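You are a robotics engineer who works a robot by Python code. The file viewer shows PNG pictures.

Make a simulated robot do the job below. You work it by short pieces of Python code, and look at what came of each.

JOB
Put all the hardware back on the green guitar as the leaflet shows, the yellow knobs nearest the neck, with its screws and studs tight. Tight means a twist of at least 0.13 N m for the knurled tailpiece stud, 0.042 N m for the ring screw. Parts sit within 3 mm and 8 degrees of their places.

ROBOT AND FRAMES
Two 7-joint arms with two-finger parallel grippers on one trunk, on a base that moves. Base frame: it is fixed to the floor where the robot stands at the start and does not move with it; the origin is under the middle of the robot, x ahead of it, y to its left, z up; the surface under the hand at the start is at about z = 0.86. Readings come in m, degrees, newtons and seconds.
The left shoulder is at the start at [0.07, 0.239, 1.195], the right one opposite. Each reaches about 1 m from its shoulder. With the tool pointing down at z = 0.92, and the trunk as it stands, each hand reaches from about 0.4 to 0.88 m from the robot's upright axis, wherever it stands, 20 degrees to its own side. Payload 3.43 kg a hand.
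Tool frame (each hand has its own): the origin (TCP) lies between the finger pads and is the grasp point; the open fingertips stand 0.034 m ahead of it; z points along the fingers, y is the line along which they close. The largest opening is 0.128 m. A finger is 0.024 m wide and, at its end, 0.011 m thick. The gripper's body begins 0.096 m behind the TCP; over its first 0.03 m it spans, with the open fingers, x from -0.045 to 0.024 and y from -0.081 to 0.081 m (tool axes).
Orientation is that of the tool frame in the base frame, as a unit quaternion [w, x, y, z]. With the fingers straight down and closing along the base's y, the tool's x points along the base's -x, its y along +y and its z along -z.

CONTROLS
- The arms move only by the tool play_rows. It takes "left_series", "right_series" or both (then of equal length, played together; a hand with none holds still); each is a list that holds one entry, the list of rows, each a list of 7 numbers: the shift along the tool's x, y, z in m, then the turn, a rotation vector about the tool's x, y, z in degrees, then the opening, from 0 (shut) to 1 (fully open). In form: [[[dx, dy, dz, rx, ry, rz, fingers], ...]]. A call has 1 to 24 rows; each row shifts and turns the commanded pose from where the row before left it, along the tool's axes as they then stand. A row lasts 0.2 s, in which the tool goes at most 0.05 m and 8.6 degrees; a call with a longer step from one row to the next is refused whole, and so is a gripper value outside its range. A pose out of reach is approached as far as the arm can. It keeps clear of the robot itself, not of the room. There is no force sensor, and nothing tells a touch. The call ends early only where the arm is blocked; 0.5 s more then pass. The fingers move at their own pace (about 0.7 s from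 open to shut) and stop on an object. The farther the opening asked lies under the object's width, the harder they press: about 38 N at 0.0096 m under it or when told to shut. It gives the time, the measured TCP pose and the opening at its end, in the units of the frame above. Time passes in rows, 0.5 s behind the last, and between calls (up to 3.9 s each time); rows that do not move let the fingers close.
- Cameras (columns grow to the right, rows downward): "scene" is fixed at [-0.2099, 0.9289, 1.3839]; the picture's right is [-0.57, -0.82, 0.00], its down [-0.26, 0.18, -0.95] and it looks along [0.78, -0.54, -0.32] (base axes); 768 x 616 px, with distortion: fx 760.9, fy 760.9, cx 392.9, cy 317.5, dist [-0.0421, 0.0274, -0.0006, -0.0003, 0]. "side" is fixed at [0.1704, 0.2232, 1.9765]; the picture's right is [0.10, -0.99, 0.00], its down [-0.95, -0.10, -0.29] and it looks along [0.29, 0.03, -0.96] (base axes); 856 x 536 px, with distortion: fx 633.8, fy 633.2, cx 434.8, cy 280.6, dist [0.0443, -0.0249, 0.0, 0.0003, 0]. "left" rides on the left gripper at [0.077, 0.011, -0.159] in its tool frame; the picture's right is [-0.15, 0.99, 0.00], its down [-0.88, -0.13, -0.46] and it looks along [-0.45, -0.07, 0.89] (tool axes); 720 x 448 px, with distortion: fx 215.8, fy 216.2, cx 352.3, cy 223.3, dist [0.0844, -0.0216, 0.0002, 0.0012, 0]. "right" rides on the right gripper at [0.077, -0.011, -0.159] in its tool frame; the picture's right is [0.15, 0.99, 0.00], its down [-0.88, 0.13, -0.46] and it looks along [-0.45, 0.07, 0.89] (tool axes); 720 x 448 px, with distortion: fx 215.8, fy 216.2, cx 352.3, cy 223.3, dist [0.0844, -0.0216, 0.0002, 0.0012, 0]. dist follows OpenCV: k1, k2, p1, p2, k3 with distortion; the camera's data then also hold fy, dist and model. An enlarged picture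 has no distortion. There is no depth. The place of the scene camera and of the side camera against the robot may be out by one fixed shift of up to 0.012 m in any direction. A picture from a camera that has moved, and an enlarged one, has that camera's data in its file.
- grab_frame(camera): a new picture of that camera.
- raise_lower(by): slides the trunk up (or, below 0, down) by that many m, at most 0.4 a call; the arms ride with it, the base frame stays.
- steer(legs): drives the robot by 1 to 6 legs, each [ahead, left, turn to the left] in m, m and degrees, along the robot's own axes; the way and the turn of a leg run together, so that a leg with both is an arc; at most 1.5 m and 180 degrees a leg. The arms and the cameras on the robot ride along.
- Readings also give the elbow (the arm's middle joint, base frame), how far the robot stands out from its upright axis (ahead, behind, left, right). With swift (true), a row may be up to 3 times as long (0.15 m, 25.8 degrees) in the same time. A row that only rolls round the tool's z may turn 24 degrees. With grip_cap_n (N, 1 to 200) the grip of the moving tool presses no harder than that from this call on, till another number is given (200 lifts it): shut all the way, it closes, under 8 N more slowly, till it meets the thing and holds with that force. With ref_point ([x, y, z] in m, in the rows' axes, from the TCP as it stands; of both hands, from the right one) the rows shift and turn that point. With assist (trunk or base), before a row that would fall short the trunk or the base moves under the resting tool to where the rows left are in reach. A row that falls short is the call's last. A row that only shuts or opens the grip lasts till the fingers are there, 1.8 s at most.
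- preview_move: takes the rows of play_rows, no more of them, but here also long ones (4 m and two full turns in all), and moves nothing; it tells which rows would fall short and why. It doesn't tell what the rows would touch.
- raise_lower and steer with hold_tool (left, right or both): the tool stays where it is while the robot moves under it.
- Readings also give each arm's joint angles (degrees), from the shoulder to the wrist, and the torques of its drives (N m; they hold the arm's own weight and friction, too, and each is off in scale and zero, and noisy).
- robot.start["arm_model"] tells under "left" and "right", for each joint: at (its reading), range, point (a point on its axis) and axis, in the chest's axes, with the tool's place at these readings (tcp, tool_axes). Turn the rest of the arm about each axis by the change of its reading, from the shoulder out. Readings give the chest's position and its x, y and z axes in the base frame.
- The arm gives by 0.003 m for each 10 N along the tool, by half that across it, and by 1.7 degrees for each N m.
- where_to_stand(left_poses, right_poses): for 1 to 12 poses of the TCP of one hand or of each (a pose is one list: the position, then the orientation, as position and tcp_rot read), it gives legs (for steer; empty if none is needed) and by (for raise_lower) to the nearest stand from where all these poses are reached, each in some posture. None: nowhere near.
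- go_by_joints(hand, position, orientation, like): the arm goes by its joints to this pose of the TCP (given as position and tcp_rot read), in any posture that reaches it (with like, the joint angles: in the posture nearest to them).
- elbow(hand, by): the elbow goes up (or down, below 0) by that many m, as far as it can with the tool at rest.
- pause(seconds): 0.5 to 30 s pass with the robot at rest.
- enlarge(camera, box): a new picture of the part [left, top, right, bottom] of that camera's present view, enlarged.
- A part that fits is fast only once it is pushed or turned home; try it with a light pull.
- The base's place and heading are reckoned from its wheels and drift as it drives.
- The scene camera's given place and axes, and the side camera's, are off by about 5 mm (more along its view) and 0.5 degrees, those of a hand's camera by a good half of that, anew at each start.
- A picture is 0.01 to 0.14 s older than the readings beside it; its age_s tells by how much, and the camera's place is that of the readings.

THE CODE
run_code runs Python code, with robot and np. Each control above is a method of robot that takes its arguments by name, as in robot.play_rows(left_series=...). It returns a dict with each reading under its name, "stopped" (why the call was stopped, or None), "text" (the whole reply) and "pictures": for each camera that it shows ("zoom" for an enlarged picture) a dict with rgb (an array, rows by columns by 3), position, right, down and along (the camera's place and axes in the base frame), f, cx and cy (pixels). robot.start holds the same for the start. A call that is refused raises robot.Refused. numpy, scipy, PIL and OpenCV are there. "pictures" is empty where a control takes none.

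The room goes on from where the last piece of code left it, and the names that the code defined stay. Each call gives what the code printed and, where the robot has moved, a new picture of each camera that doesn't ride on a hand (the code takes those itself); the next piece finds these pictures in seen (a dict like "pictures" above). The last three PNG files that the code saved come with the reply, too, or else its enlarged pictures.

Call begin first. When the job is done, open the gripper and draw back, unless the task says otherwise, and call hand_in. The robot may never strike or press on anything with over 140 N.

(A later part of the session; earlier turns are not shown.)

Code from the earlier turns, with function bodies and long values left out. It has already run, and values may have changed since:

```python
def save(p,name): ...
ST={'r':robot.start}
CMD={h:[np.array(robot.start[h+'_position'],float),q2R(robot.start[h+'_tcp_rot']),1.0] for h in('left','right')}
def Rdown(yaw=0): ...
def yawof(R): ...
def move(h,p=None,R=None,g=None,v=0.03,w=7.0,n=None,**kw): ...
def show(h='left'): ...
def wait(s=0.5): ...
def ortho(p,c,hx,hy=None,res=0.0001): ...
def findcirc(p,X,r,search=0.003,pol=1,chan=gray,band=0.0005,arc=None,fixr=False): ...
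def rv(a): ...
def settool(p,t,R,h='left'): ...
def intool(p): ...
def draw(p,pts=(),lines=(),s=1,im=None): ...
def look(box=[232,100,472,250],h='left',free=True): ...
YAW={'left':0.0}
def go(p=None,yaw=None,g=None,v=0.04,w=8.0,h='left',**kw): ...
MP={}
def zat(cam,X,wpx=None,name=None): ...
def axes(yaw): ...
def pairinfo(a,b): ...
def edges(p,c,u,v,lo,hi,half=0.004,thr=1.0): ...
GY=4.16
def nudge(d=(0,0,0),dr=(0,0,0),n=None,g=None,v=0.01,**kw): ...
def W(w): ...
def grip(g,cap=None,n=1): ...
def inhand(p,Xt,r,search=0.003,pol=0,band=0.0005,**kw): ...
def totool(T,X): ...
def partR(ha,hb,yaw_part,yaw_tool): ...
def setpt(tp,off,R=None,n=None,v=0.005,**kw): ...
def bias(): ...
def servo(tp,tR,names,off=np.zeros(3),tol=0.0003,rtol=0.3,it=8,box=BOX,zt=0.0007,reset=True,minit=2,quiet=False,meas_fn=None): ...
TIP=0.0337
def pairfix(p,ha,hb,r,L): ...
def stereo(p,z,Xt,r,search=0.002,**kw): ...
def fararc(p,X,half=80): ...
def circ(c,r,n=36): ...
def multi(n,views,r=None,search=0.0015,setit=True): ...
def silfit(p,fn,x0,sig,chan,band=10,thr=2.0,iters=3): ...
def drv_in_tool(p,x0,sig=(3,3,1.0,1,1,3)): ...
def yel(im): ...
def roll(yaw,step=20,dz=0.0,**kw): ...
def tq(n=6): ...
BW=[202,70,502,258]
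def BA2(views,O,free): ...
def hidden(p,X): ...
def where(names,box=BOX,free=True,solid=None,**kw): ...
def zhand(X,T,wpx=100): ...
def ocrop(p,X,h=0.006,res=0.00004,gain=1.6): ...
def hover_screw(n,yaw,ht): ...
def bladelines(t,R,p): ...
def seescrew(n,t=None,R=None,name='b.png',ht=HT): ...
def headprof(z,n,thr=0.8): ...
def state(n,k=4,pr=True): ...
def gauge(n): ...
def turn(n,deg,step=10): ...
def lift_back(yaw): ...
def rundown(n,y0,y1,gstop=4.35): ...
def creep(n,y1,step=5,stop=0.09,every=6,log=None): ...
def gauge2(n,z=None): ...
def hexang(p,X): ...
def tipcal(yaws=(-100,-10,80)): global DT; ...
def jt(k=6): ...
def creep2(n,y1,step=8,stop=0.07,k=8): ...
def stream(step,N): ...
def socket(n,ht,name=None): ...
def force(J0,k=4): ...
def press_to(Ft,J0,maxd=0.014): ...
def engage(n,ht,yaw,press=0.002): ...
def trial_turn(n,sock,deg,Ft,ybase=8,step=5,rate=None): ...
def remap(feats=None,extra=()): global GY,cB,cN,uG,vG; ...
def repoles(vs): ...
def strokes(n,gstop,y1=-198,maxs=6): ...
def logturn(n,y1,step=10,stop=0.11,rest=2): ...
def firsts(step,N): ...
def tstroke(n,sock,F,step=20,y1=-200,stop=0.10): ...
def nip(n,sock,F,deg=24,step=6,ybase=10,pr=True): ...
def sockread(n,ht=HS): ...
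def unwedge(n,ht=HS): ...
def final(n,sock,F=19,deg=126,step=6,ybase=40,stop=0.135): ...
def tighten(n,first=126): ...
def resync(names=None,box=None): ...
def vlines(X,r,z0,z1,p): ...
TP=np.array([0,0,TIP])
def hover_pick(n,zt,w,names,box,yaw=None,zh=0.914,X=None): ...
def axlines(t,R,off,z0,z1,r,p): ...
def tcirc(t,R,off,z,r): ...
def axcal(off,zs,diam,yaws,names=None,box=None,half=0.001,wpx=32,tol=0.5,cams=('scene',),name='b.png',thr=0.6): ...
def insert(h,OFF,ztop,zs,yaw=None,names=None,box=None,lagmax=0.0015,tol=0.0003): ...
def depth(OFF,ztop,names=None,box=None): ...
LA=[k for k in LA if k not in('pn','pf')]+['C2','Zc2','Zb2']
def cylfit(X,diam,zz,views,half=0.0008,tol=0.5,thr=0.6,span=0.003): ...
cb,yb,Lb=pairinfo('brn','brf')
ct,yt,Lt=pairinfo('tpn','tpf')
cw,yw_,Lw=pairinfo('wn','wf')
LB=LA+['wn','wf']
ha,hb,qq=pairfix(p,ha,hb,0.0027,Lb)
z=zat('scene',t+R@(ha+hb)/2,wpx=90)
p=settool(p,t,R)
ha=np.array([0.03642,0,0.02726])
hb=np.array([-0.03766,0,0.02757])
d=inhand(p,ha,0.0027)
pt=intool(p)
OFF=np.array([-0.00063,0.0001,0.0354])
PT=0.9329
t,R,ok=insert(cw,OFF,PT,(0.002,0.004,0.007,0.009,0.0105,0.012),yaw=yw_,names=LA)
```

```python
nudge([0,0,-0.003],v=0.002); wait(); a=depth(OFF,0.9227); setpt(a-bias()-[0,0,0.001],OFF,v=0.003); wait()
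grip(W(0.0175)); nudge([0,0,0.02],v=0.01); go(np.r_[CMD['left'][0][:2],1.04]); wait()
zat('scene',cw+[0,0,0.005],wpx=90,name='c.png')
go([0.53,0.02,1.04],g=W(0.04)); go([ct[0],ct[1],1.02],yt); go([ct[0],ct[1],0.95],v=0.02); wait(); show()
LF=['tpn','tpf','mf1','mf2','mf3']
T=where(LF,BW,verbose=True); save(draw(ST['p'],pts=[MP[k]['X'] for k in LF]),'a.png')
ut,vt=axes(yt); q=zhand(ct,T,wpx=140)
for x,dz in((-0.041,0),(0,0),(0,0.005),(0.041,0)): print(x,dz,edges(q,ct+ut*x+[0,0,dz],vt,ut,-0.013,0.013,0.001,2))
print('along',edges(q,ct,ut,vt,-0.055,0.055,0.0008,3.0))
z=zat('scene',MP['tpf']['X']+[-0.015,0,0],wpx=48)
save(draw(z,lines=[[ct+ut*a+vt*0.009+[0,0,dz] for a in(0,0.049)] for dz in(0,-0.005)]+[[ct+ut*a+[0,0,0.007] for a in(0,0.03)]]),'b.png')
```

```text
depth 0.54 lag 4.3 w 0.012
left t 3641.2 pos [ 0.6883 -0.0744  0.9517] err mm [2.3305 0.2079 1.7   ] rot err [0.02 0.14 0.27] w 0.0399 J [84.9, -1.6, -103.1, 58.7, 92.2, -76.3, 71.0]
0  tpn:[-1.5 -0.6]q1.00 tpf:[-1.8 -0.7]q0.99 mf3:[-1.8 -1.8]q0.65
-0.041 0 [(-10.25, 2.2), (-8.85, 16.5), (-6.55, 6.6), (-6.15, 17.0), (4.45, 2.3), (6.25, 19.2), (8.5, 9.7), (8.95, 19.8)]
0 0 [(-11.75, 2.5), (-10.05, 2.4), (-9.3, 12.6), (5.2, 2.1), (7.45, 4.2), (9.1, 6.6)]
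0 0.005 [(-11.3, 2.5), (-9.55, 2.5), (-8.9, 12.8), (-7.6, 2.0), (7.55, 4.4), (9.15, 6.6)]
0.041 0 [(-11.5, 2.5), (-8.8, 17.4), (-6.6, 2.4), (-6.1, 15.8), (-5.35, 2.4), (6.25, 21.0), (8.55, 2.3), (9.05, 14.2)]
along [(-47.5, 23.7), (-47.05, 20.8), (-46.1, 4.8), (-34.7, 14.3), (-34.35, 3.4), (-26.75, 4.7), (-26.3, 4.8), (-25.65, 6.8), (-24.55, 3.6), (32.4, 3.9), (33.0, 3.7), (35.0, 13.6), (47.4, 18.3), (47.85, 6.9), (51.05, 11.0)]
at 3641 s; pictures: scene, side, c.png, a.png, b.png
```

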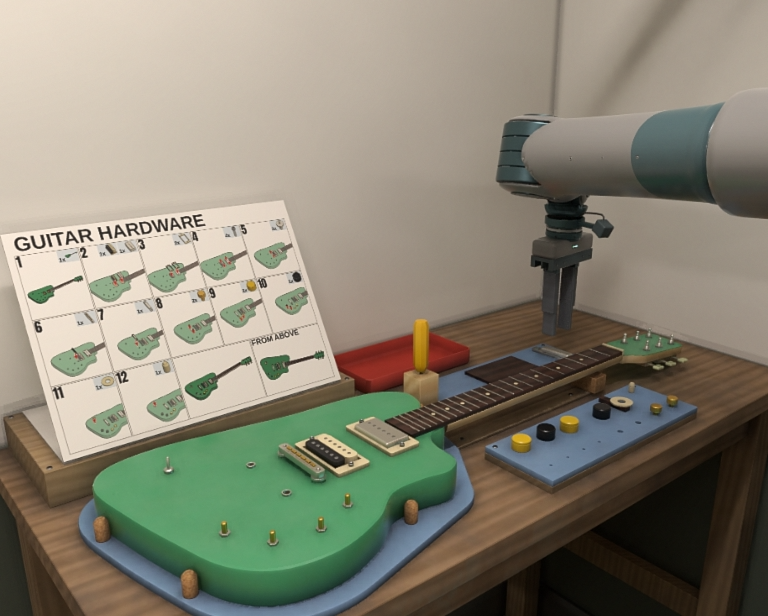

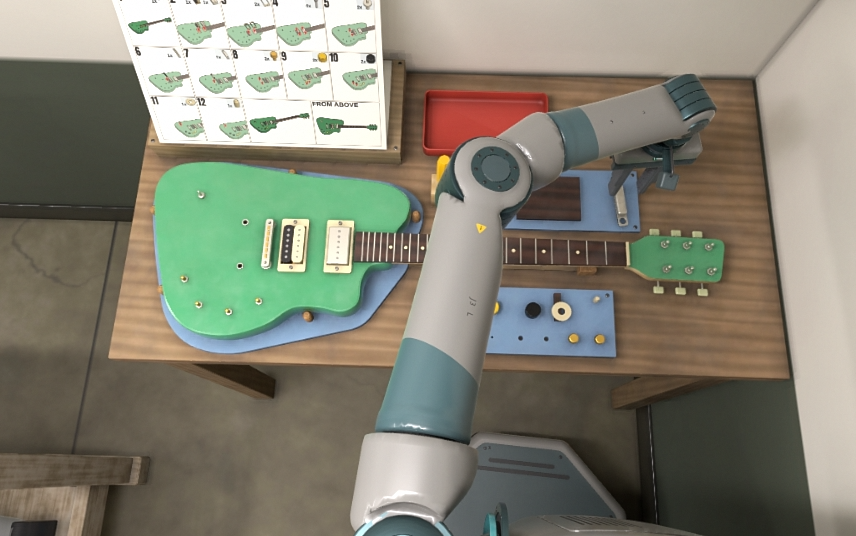

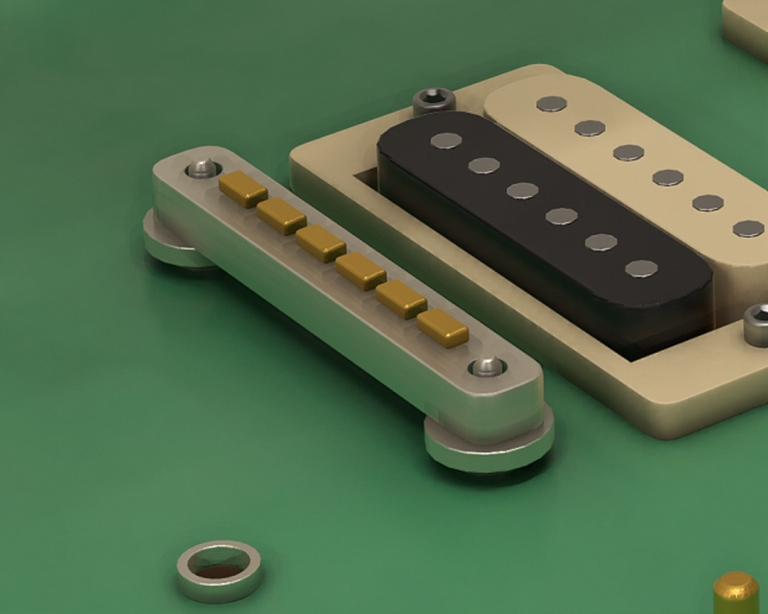

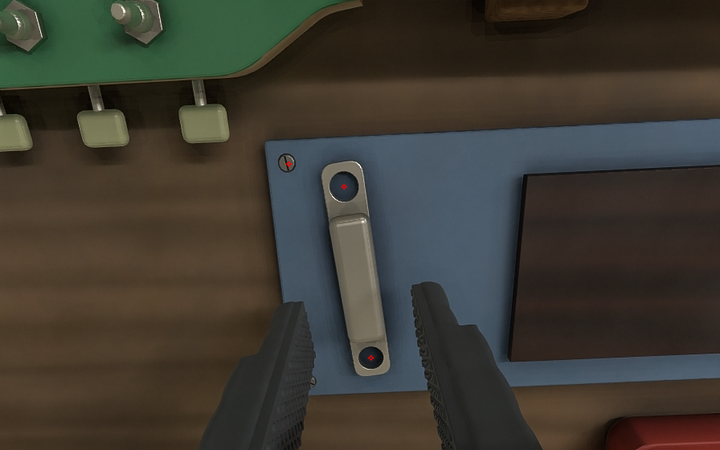

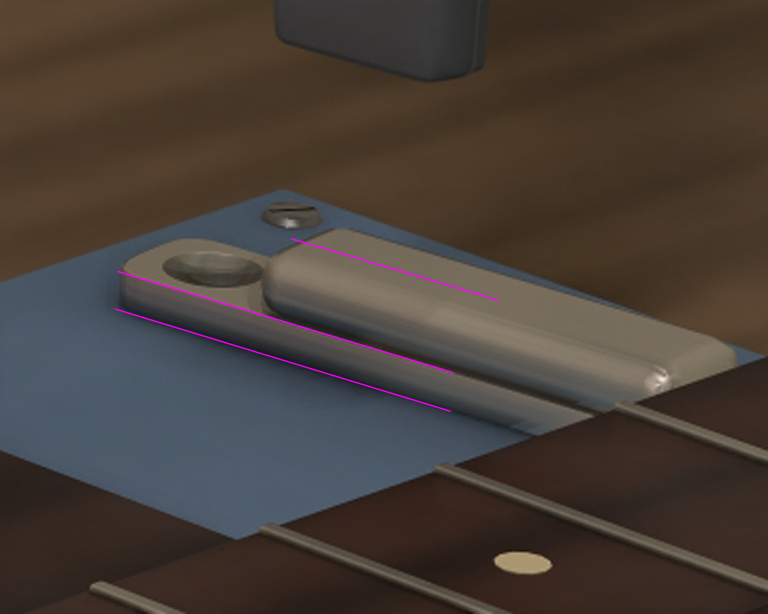

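```python
MP['ct']=dict(X=ct,r=0.001); LF=['tpn','tpf']
X=ct; go([X[0],X[1],0.890+TIP],g=W(0.026),v=0.02); wait()
servo([X[0],X[1],0.888],Rdown(yt),LF,TP,box=BW,minit=3,it=4,tol=0.0004,quiet=True)
setpt(np.array([X[0],X[1],0.874])-bias(),TP,v=0.005); wait()
t,R=servo([X[0],X[1],0.8712],Rdown(yt),LF,TP,box=BW,minit=2,it=6,tol=0.0004,zt=0.0005,reset=False,quiet=True)
ha=totool((t,R),MP['tpn']['X']); hb=totool((t,R),MP['tpf']['X']); print(ha*1e3,hb*1e3,ST['p']['used'])
print(grip(0,cap=35)); nudge([0,0,0.012],v=0.004); go(np.r_[CMD['left'][0][:2],1.03],v=0.03); wait()
cs,ys_,Ls=pairinfo('bn','bf'); print(cs,ys_,Ls)
go([0.53,0.02,1.03]); go([cs[0],cs[1],1.03],GY); go([cs[0],cs[1],0.985],v=0.02); wait(); show()
t,R=where(LA,BW,verbose=True); save(draw(ST['p'],pts=[MP[k]['X'] for k in LA]),'a.png')
p=settool(look([272,135,452,265]),t,R); z=zat('scene',t+R@(ha+hb)/2,wpx=100)
ha[1]=hb[1]=0
print(stereo(p,z,ha,0.0062)); 
for h_ in(ha,hb): d=inhand(p,h_,0.0062,search=0.001); print(d['X']*1e3,d['q'],d['r'])
save(draw(z,lines=[tcirc(t,R,h_,h_[2],0.0062) for h_ in(ha,hb)]),'b.png'); save(draw(p,lines=[tcirc(t,R,h_,h_[2],0.0062) for h_ in(ha,hb)],s=1.5),'c.png')
```

```text
servo 3 e [0.45 0.85 0.25] rot [-0.02  0.14  0.25] b [ 2.47 -0.42  0.17] 2 0.03
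  servo 5 e [ 0.58 -0.59 -0.05] rot [ 0.08  0.05 -0.22] b [1.79 0.31 0.04] 2 0.02
[40.5825 -0.5355 31.3447] [-41.5221  -0.8494  31.4481] ['tpn', 'tpf']
0.0172
[0.5138 0.5971 0.9196] 4.162129389546638 0.0820643006735111
left t 3668.3 pos [0.5128 0.5956 0.9853] err mm [-1.0264 -1.484   0.3   ] rot err [-0.16  0.31  0.38] w 0.0171 J [95.3, 78.0, -110.5, 94.3, 90.0, -74.6, 20.7]
0  C5:[0.5 0.4]q0.76 Zc0:[0.4 0.7]q0.83 Zc3:[0.4 0.7]q0.82 Zc5:[0.3 0.8]q0.85 Zb0:[0.5 0.6]q0.99 Zb3:[0.4 0.7]q0.99 Zb5:[0.4 0.7]q1.00 Zc2:[0.5 0.6]q0.83 Zb2:[0.4 0.7]q1.00
(array([0.0409, 0.0002, 0.0314]), np.float64(0.07), np.float64(1.0), np.float64(0.78))
[40.8336  0.2351 31.3447] 1.0 0.006315102739316919
[-41.3849   0.0587  31.4481] 1.0 0.006213566459858002
at 3668 s; pictures: scene, side, a.png, b.png, c.png
```

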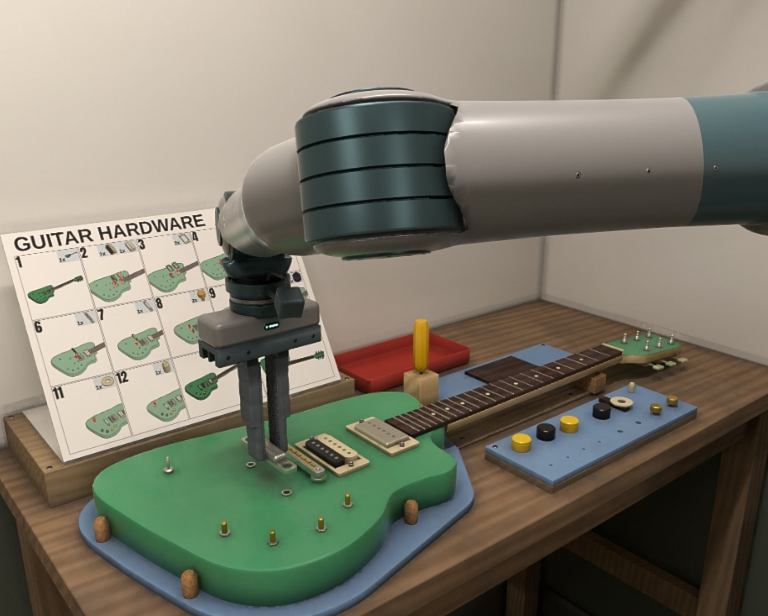

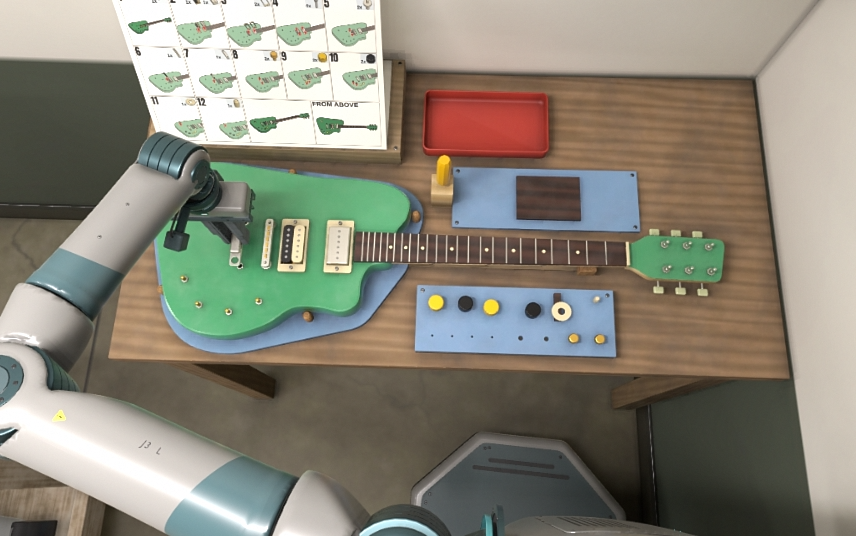

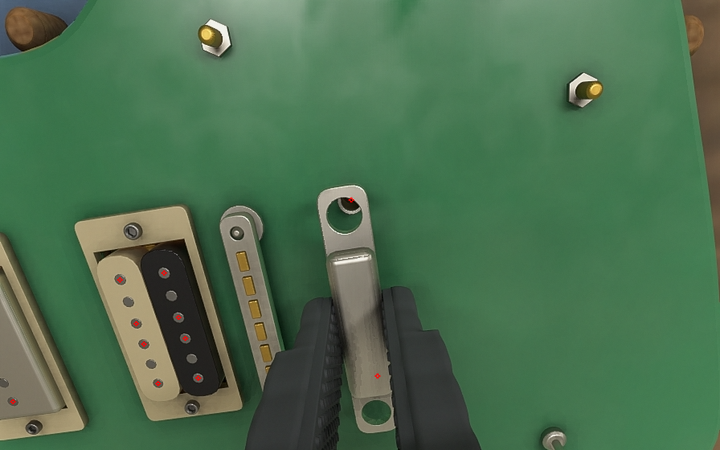

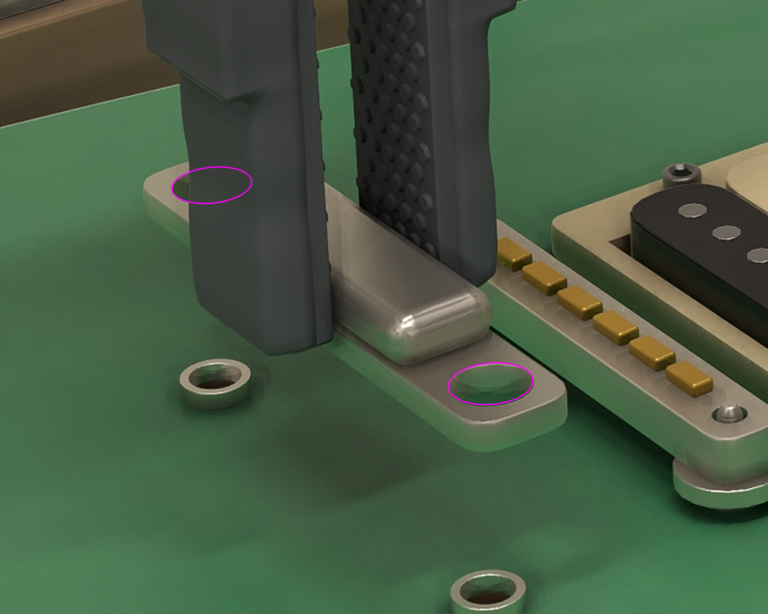

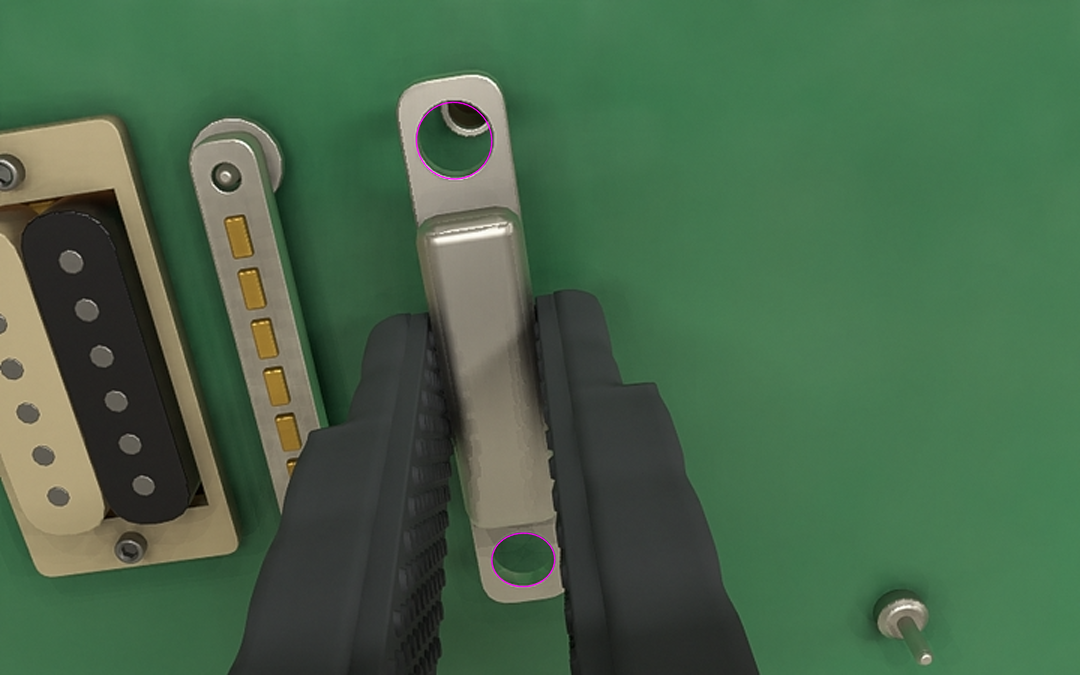

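```python
for k in('k1','k2','k3','k4'): MP[k]['X'][2]=0.9304; MP[k]['r']=0.003; MP[k]['far']=True
ha=np.array([0.04083,0.00023,0.0314]); hb=np.array([-0.04138,0.00006,0.0314]); OFF=(ha+hb)/2+[0,0,0.005]
RT=partR(hb,ha,ys_,GY); yT=yawof(RT); print(yT)
LK=[k for k in LA if k not in('bn','bf')]+['k1','k2','k3','k4']
t,R=where(LK,BW,verbose=True); print(ST['p']['resid'])
t,R,ok=insert(cs,OFF,0.9196,(0.001,0.0025,0.0042),yaw=yT,names=LK,lagmax=0.0012)
print('bottom z',(t+R@OFF)[2],[((t+R@h_-MP[k]['X'])[:2]*1e3).round(2) for h_,k in((ha,'bn'),(hb,'bf'))]); zat('scene',cs+[0,0,0.003],wpx=100,name='b.png'); save(look([272,135,452,265]),'a.png')
```

```text
4.280609728115735
0  C5:[0.5 0.4]q0.76 Zc0:[0.4 0.7]q0.82 Zc3:[0.4 0.7]q0.82 Zc5:[0.3 0.8]q0.85 Zb0:[0.5 0.7]q1.00 Zb3:[0.4 0.7]q1.00 Zb5:[0.4 0.7]q1.00 Zc2:[0.5 0.6]q0.86 Zb2:[0.4 0.7]q1.00 k1:[0.2 0.9]q1.00
0.2585141453795927
  servo 3 e [ 0.33  0.38 -0.3 ] rot [-0.26  0.03  0.12] b [-0.4  -2.13  0.32] 8 0.28
  servo 6 e [ 0.01 -1.26  0.62] rot [-0.16  0.02  0.17] b [-0.71 -0.01 -0.15] 8 0.39
  z cmd 0.9186 act 0.9198 dev [-0.14  0.69  1.17] tilt [0.31 0.07 0.  ] w 0.0171 8
  z cmd 0.9171 act 0.9166 dev [ 0.21  0.44 -0.49] tilt [-0.26  0.05  0.41] w 0.0171 8
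  z cmd 0.9154 act 0.9165 dev [0.28 0.41 1.14] tilt [-0.22  0.04  0.41] w 0.0171 8
bottom z 0.9165445800375555 [array([0.22, 0.23]), array([0.34, 0.63])]
at 3687 s; pictures: scene, side, b.png, a.png
```

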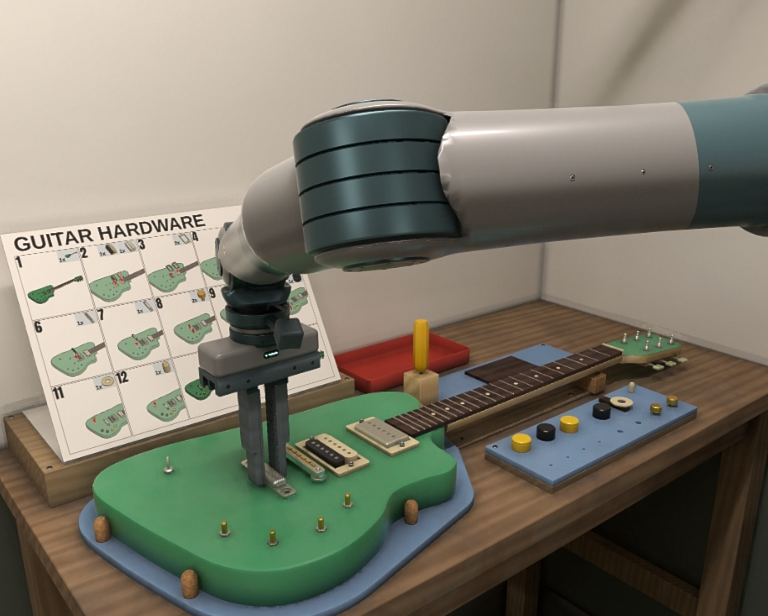

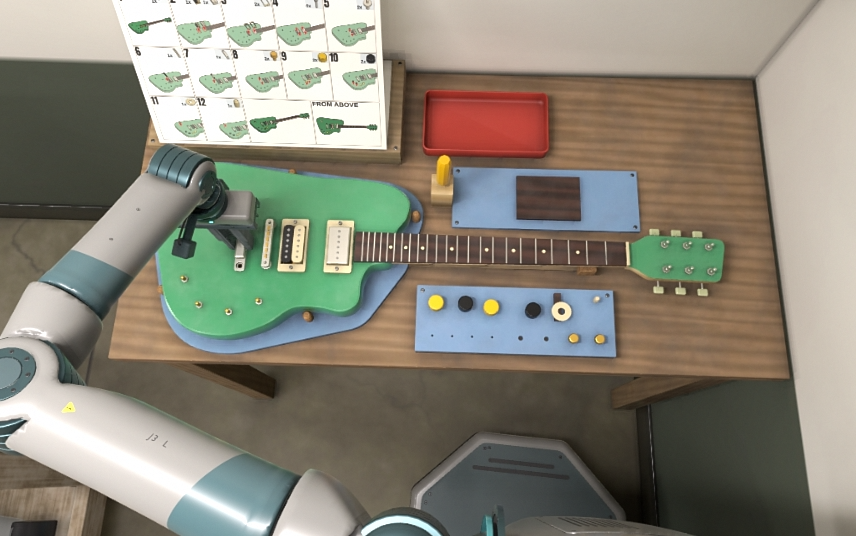

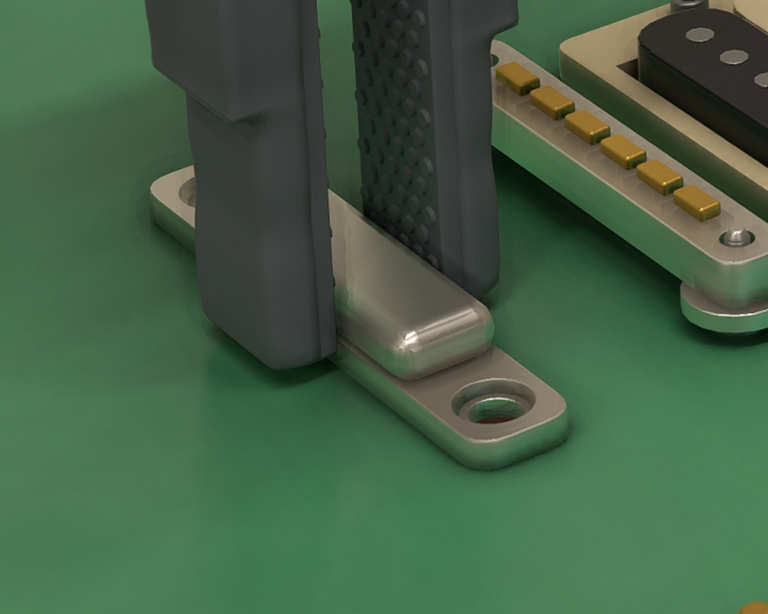

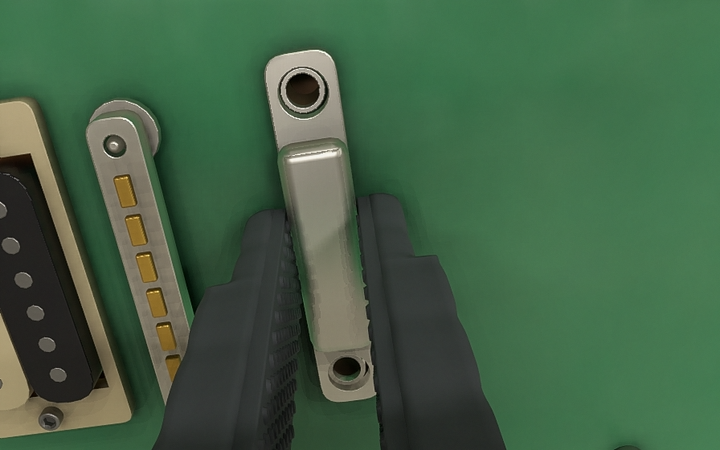

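```python
grip(W(0.026)); nudge([0,0,0.022],v=0.01); go([cs[0],cs[1],0.99],g=W(0.06)); wait()
LK2=LK+['bn','bf']; T=where(LK2,BW,verbose=True); q=zhand(cs,T,wpx=150)
go(np.r_[CMD['left'][0][:2],1.04]); go([0.43,0.05,1.04],GY-90,g=W(0.03)); wait()
z=zat('scene',MP['bn']['X']+[0.012,0,0.003],wpx=40); zs_=zat('side',cs,wpx=80)
us,vs_=axes(ys_); b=np.r_[MP['bn']['X'][:2],0]
L=[[b+us*a+vs_*v+[0,0,zz] for a,v in((0.04,0.009),(0.012,0.009),(0.012,-0.009),(0.04,-0.009))] for zz in(0.9216,0.9296)]+[circ(b+[0,0,0.9216],0.0062)]
save(draw(z,lines=L),'a.png')
o,xs,ys=ortho(zs_,cs+[0,0,0.006],0.055,0.015,res=0.0001); save(np.rot90(o).astype(np.uint8),'c.png')
z=zat('scene',MP['T1']['X'],wpx=24); X=MP['T1']['X']
save(draw(z,lines=[circ(np.r_[X[:2],zz],r_) for zz,r_ in((0.8860,0.0087),(0.8935,0.0087),(0.895,0.0072))]),'b.png')
for k in('T1','T2'): print(cylfit(MP[k]['X'],0.0172,0.890,[zat('scene',MP[k]['X'],wpx=32),zat('side',MP[k]['X'],wpx=32)]*2,tol=0.6))
```

```text
0  C5:[ 1.2 -0.1]q0.85 Zc0:[1.1 0.1]q0.85 Zc3:[1.1 0.1]q0.85 Zc5:[1.1 0.2]q0.78 Zb3:[1.2 0.1]q0.99 Zb5:[1.2 0.2]q1.00 Zc2:[1.2 0. ]q0.85 Zb2:[1.2 0.1]q0.99 bn:[1.4 0.1]q0.94 bf:[ 1.4 -0.1]q1.00
  shift [ 2.17 -3.5 ] res [ 0. -0.  0. -0.] dia [16.9 17.2 16.9 17.2]
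[ 0.4121 -0.0006  0.89  ]
  shift [ 0.17 -0.4 ] res [-0.  0. -0.  0.] dia [17.  16.6 17.  16.6]
[ 0.4131 -0.0421  0.89  ]
at 3696 s; pictures: scene, side, a.png, c.png, b.png
```

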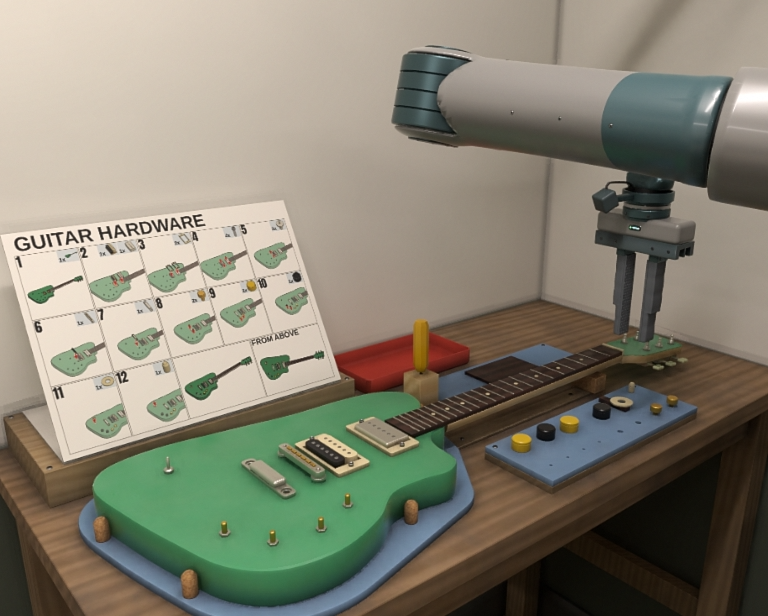

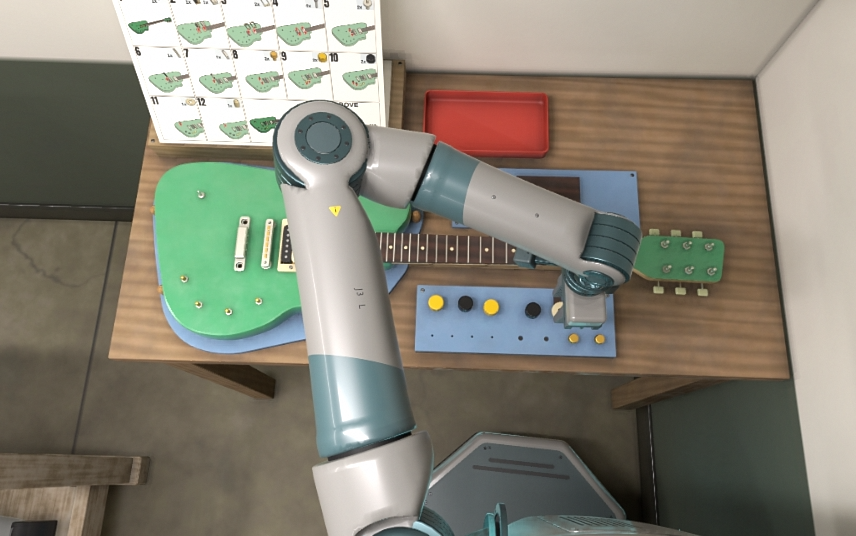

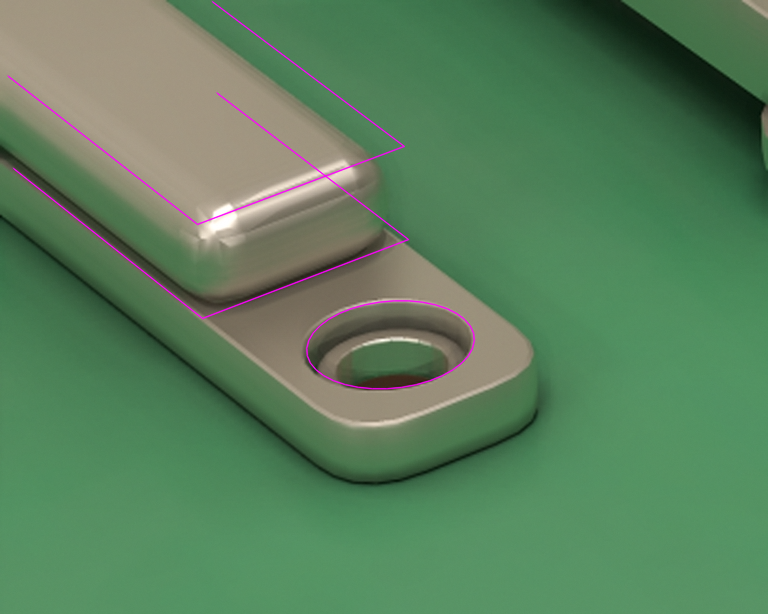

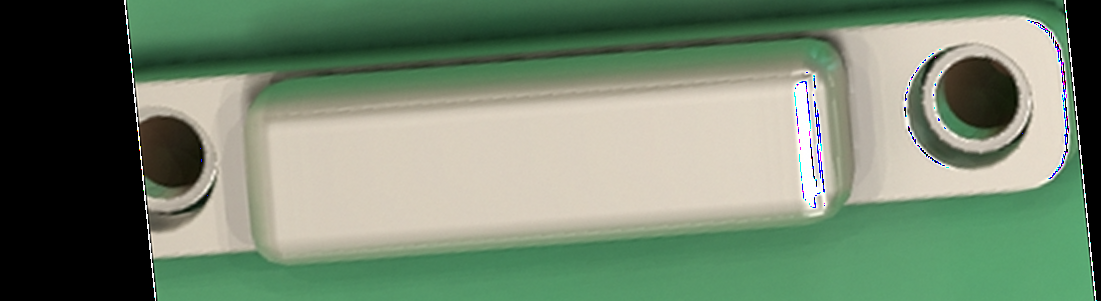

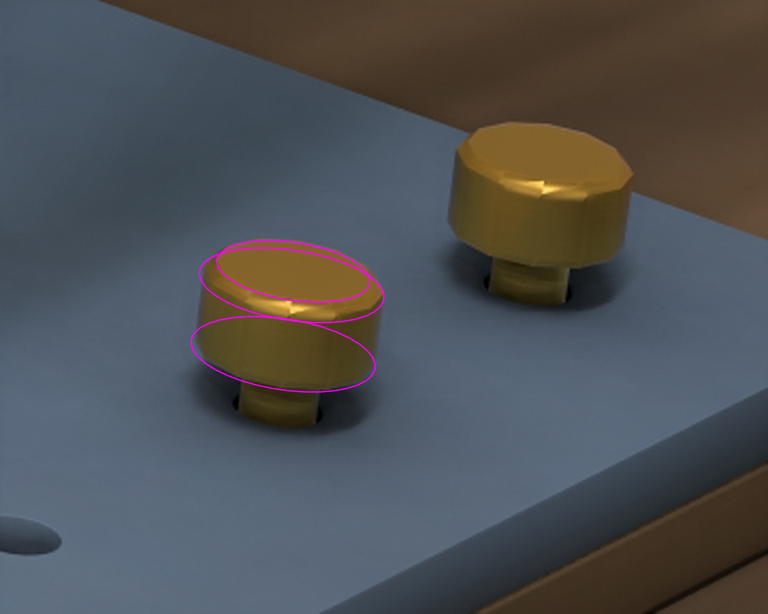

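```python
for k in('T1','T2'): MP[k]['X'][2]=0.8937; MP[k]['r']=0.0084; MP[k]['far']=True
MP['hp1']=dict(X=np.array([0.403,0.0931,0.8804]),r=0.0042); MP['hp2']=dict(X=np.array([0.4063,0.0482,0.8804]),r=0.0042)
vsf=[zat('scene',[0.408,0.05,0.885],wpx=100),zat('side',[0.408,0.05,0.885],wpx=120)]
go([0.41,0.008,0.96],v=0.03); wait(); LN4=['Y2','K2','W','h3','h4']; T=where(LN4,BW,verbose=True)
for k in('hp1','hp2'): multi(k,vsf+[ST['p']])
LN5=['K2','W','hp1','hp2','h4']
def findtop(k,p,r,search=0.002):
    d=findcirc(p,MP[k]['X'],r,search,pol=0,arc=fararc(p,MP[k]['X'],85),fixr=True); print(k,((d['X']-MP[k]['X'])*1e3).round(2),round(d['q'],2)); return d['X']
T=where(LN5,BW,verbose=True)
for k in('T1','T2'):
    q=zhand(MP[k]['X'],T,wpx=60); MP[k]['X']=findtop(k,q,0.0084)
    if k=='T1': save(draw(q,lines=[circ(MP[k]['X'],0.0084)]),'a.png')
def pick_off(n,zt,w,names,box,off,yaw=None,zh=0.910):
    X=MP[n]['X']; yaw=GY-90 if yaw is None else yaw; o=np.r_[off,TIP]; Rt=Rdown(yaw)
    go(np.r_[(X-Rt@o)[:2],CMD['left'][0][2]],yaw,g=W(w)); setpt([X[0],X[1],zh],o,v=0.02); wait()
    servo([X[0],X[1],zh],Rt,names,o,box=box,minit=3,it=4,tol=0.0004,quiet=True)
    setpt(np.array([X[0],X[1],zt+0.003])-bias(),o,v=0.005); wait()
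    return servo([X[0],X[1],zt],Rt,names,o,box=box,minit=2,it=7,tol=0.0004,zt=0.0005,reset=False,quiet=True)
t,R=pick_off('T1',0.8895,0.024,LN5,BW,[-0.005,0]); o=totool((t,R),np.r_[MP['T1']['X'][:2],0.895]); print('head top in tool',o*1e3,ST['p']['used'])
print(grip(0,cap=35))
for k in range(2): nudge([0,0,0.008],v=0.004)
nudge([0,0,0.012]); wait(); t,R=where(LN5,BW); o[1]=0
z=zat('scene',t+R@[0,0,TIP+0.008],wpx=32)
save(np.hstack([draw(z,lines=axlines(t,R,o,o[2]+0.012,o[2]+0.025,0.0037,z)+[tcirc(t,R,o,o[2]+0.009,0.0085)]),z['rgb']]),'b.png')
```

```text
0  K2:[-1.3  1.3]q0.95 W:[-1.3  1.6]q0.89
hp1 [0.4031 0.0931 0.8803] moved [ 0.07 -0.02 -0.07] res [0.03 0.05 0.02]
hp2 [0.4064 0.0481 0.8803] moved [ 0.07 -0.06 -0.1 ] res [0.03 0.05 0.02]
0  K2:[-1.3  1.3]q0.92 W:[-1.3  1.6]q0.89 hp1:[-1.1  1.2]q1.00 hp2:[-1.1  1.4]q1.00
T1 [-0.12 -0.07  0.  ] 0.85
T2 [ 0.15 -0.47  0.  ] 0.88
  servo 3 e [ 0.13 -1.05  0.4 ] rot [ 0.19  0.05 -0.21] b [ 1.64 -0.93  0.87] 4 0.1
  servo 6 e [ 0.85 -0.24 -0.16] rot [-0.11  0.28  0.28] b [ 0.71 -1.2   0.72] 4 0.22
head top in tool [-5.2889  0.8612 28.3646] ['K2', 'W', 'hp1', 'hp2']
0.0151
at 3720 s; pictures: scene, side, a.png, b.png
```

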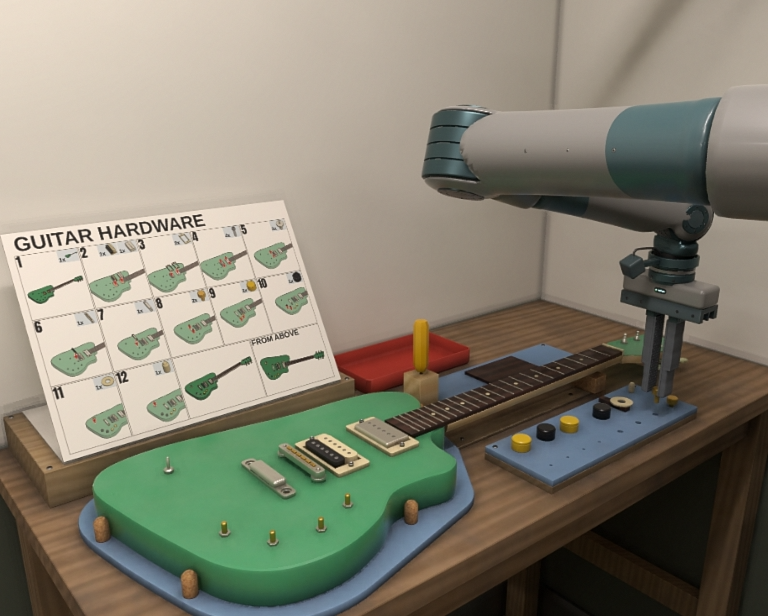

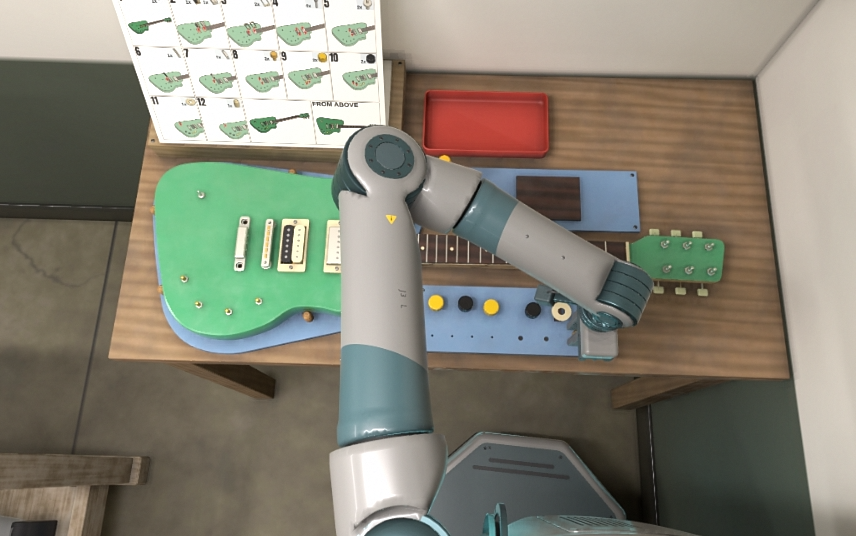

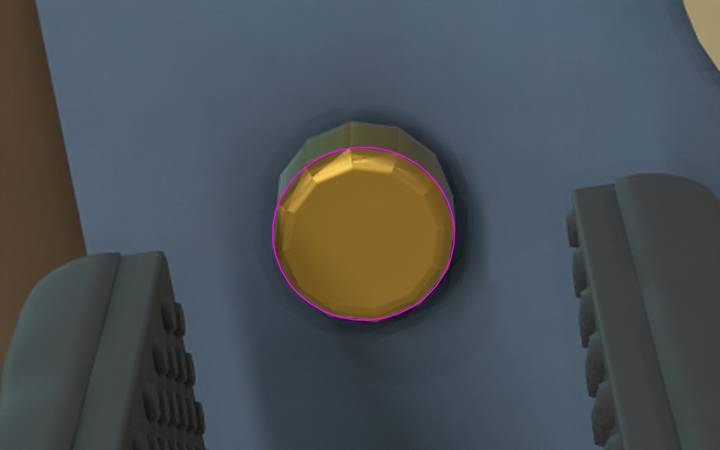

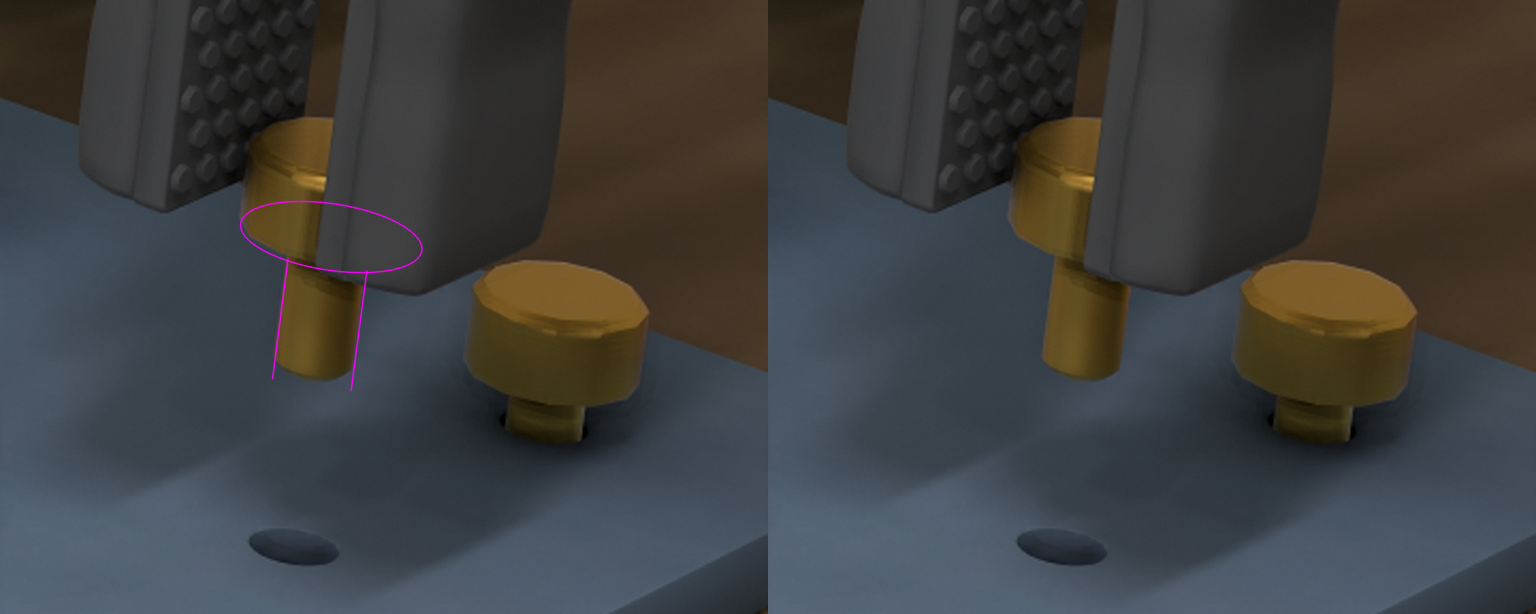

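```python
OFF=np.array([-0.0053,0,0.0514]); h=MP['bn']['X']
go(np.r_[CMD['left'][0][:2],1.03]); go([h[0],h[1],1.03]); go([h[0],h[1],1.0],v=0.02); wait(); resync(LK2,BW); move('left',R=Rdown(YAW['left']))
c=axcal(OFF,(0.044,0.049),0.0072,(GY-180,GY-90,GY+90,GY),names=LK2)
```

```text
resync [ 1.3 -1.6  1. ] [0.02 0.27 0.07]
   -176 scene 0.044 [71.37  0.    7.4 ] 11
   -176 scene 0.049 [44.2  0.   7.4] 11
   -86 scene 0.044 [(-5.3, 1.0), (-3.35, 2.5)] 4
   -86 scene 0.049 [63.72  0.3   7.4 ] 4
   94 scene 0.044 [19.38 -0.42  7.35] 11
   94 scene 0.049 [19.35 -0.4   7.3 ] 11
   4 scene 0.044 [(-3.85, 10.4), (-3.45, 1.8), (-2.25, 1.2), (-1.2, 1.6), (-0.2, 0.6), (1.15, 0.8)] 14
   4 scene 0.049 [33.3  -0.15  7.4 ] 14
z 0.044 xy [-4.94  0.22] res [-0.  0.]
z 0.049 xy [-4.96  0.11] res [0.08 0.05 0.05 0.08]
at 3741 s; pictures: scene, side, b.png
```

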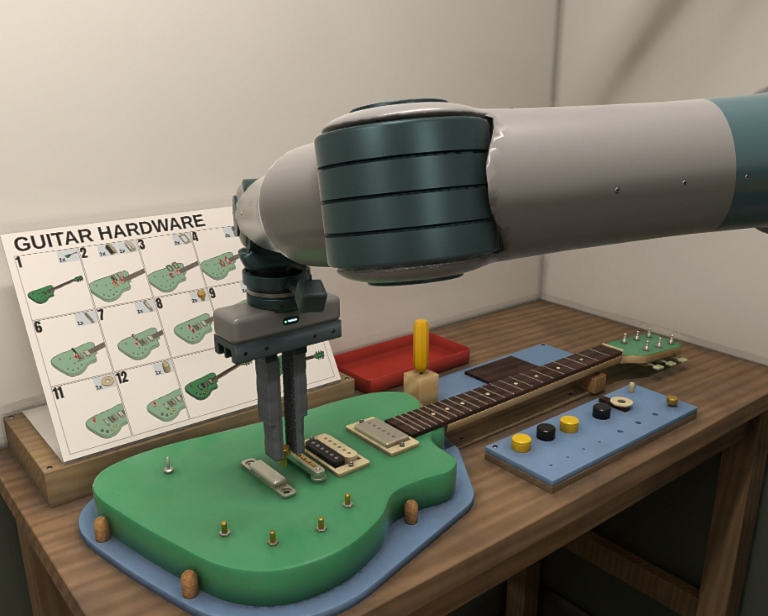

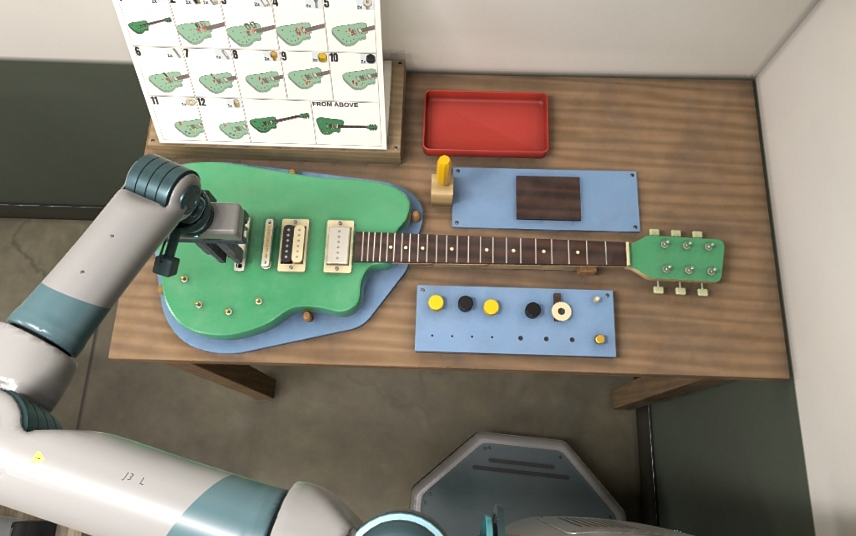

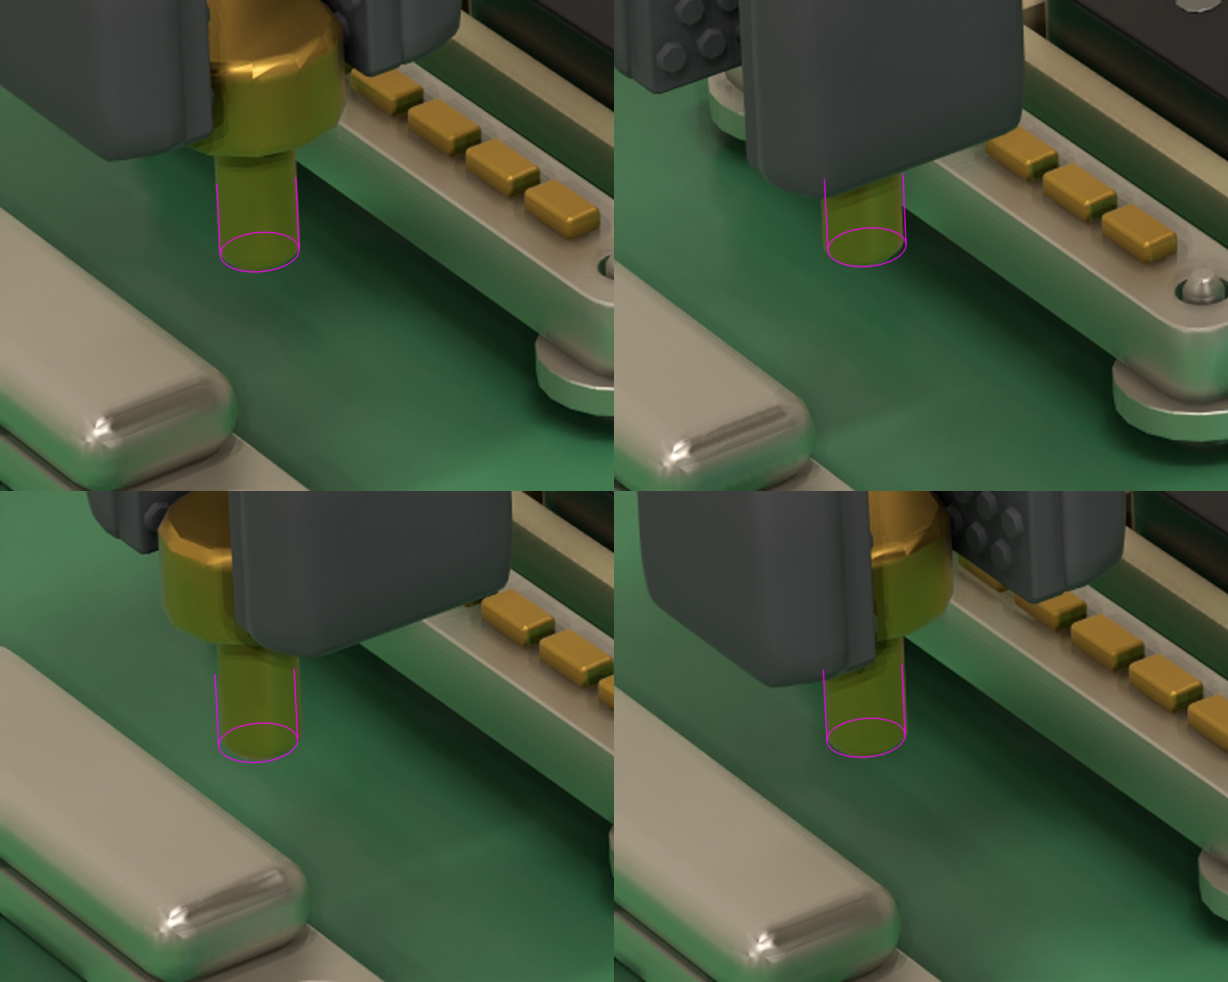

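```python
OFF=np.array([-0.00496,0.00012,0.0513]); LK3=LK+['bf']
t,R,ok=insert(h,OFF,0.9196,(0.002,0.004,0.006,0.008,0.010,0.012,0.014),yaw=GY,names=LK3)
a=t+R@OFF; print('depth',(0.9196-a[2])*1e3,'head top',a[2]+0.023,'fingertip',(t+R@TP)[2]); zat('scene',h+[0,0,0.008],wpx=40,name='b.png'); save(look([302,160,402,222]),'a.png')
```

```text
servo 2 e [-0.03  0.3   0.28] rot [ 0.01 -0.28 -0.14] b [-0.81 -0.39 -1.14] 8 0.37
  servo 6 e [-0.56 -0.2   0.24] rot [0.06 0.13 0.22] b [ 0.04 -0.07 -1.24] 6 0.29
  z cmd 0.9176 act 0.9178 dev [0.4  0.33 0.18] tilt [-0.14 -0.11 -0.05] w 0.0152 5
  z cmd 0.9156 act 0.9149 dev [-0.37  0.07 -0.66] tilt [-0.21 -0.23  0.01] w 0.0152 5
  z cmd 0.9136 act 0.9134 dev [ 0.05  0.24 -0.17] tilt [-0.2  -0.21 -0.04] w 0.0152 5
  z cmd 0.9116 act 0.9119 dev [ 0.17 -0.3   0.34] tilt [-0.31 -0.15 -0.1 ] w 0.0151 5
  z cmd 0.9096 act 0.9119 dev [ 0.2  -0.3   2.32] tilt [-0.27 -0.22 -0.08] w 0.0151 5
  contact
depth 7.675544342772067 head top 0.9349244556572279 fingertip 0.9295051724933343
at 3761 s; pictures: scene, side, b.png, a.png
```

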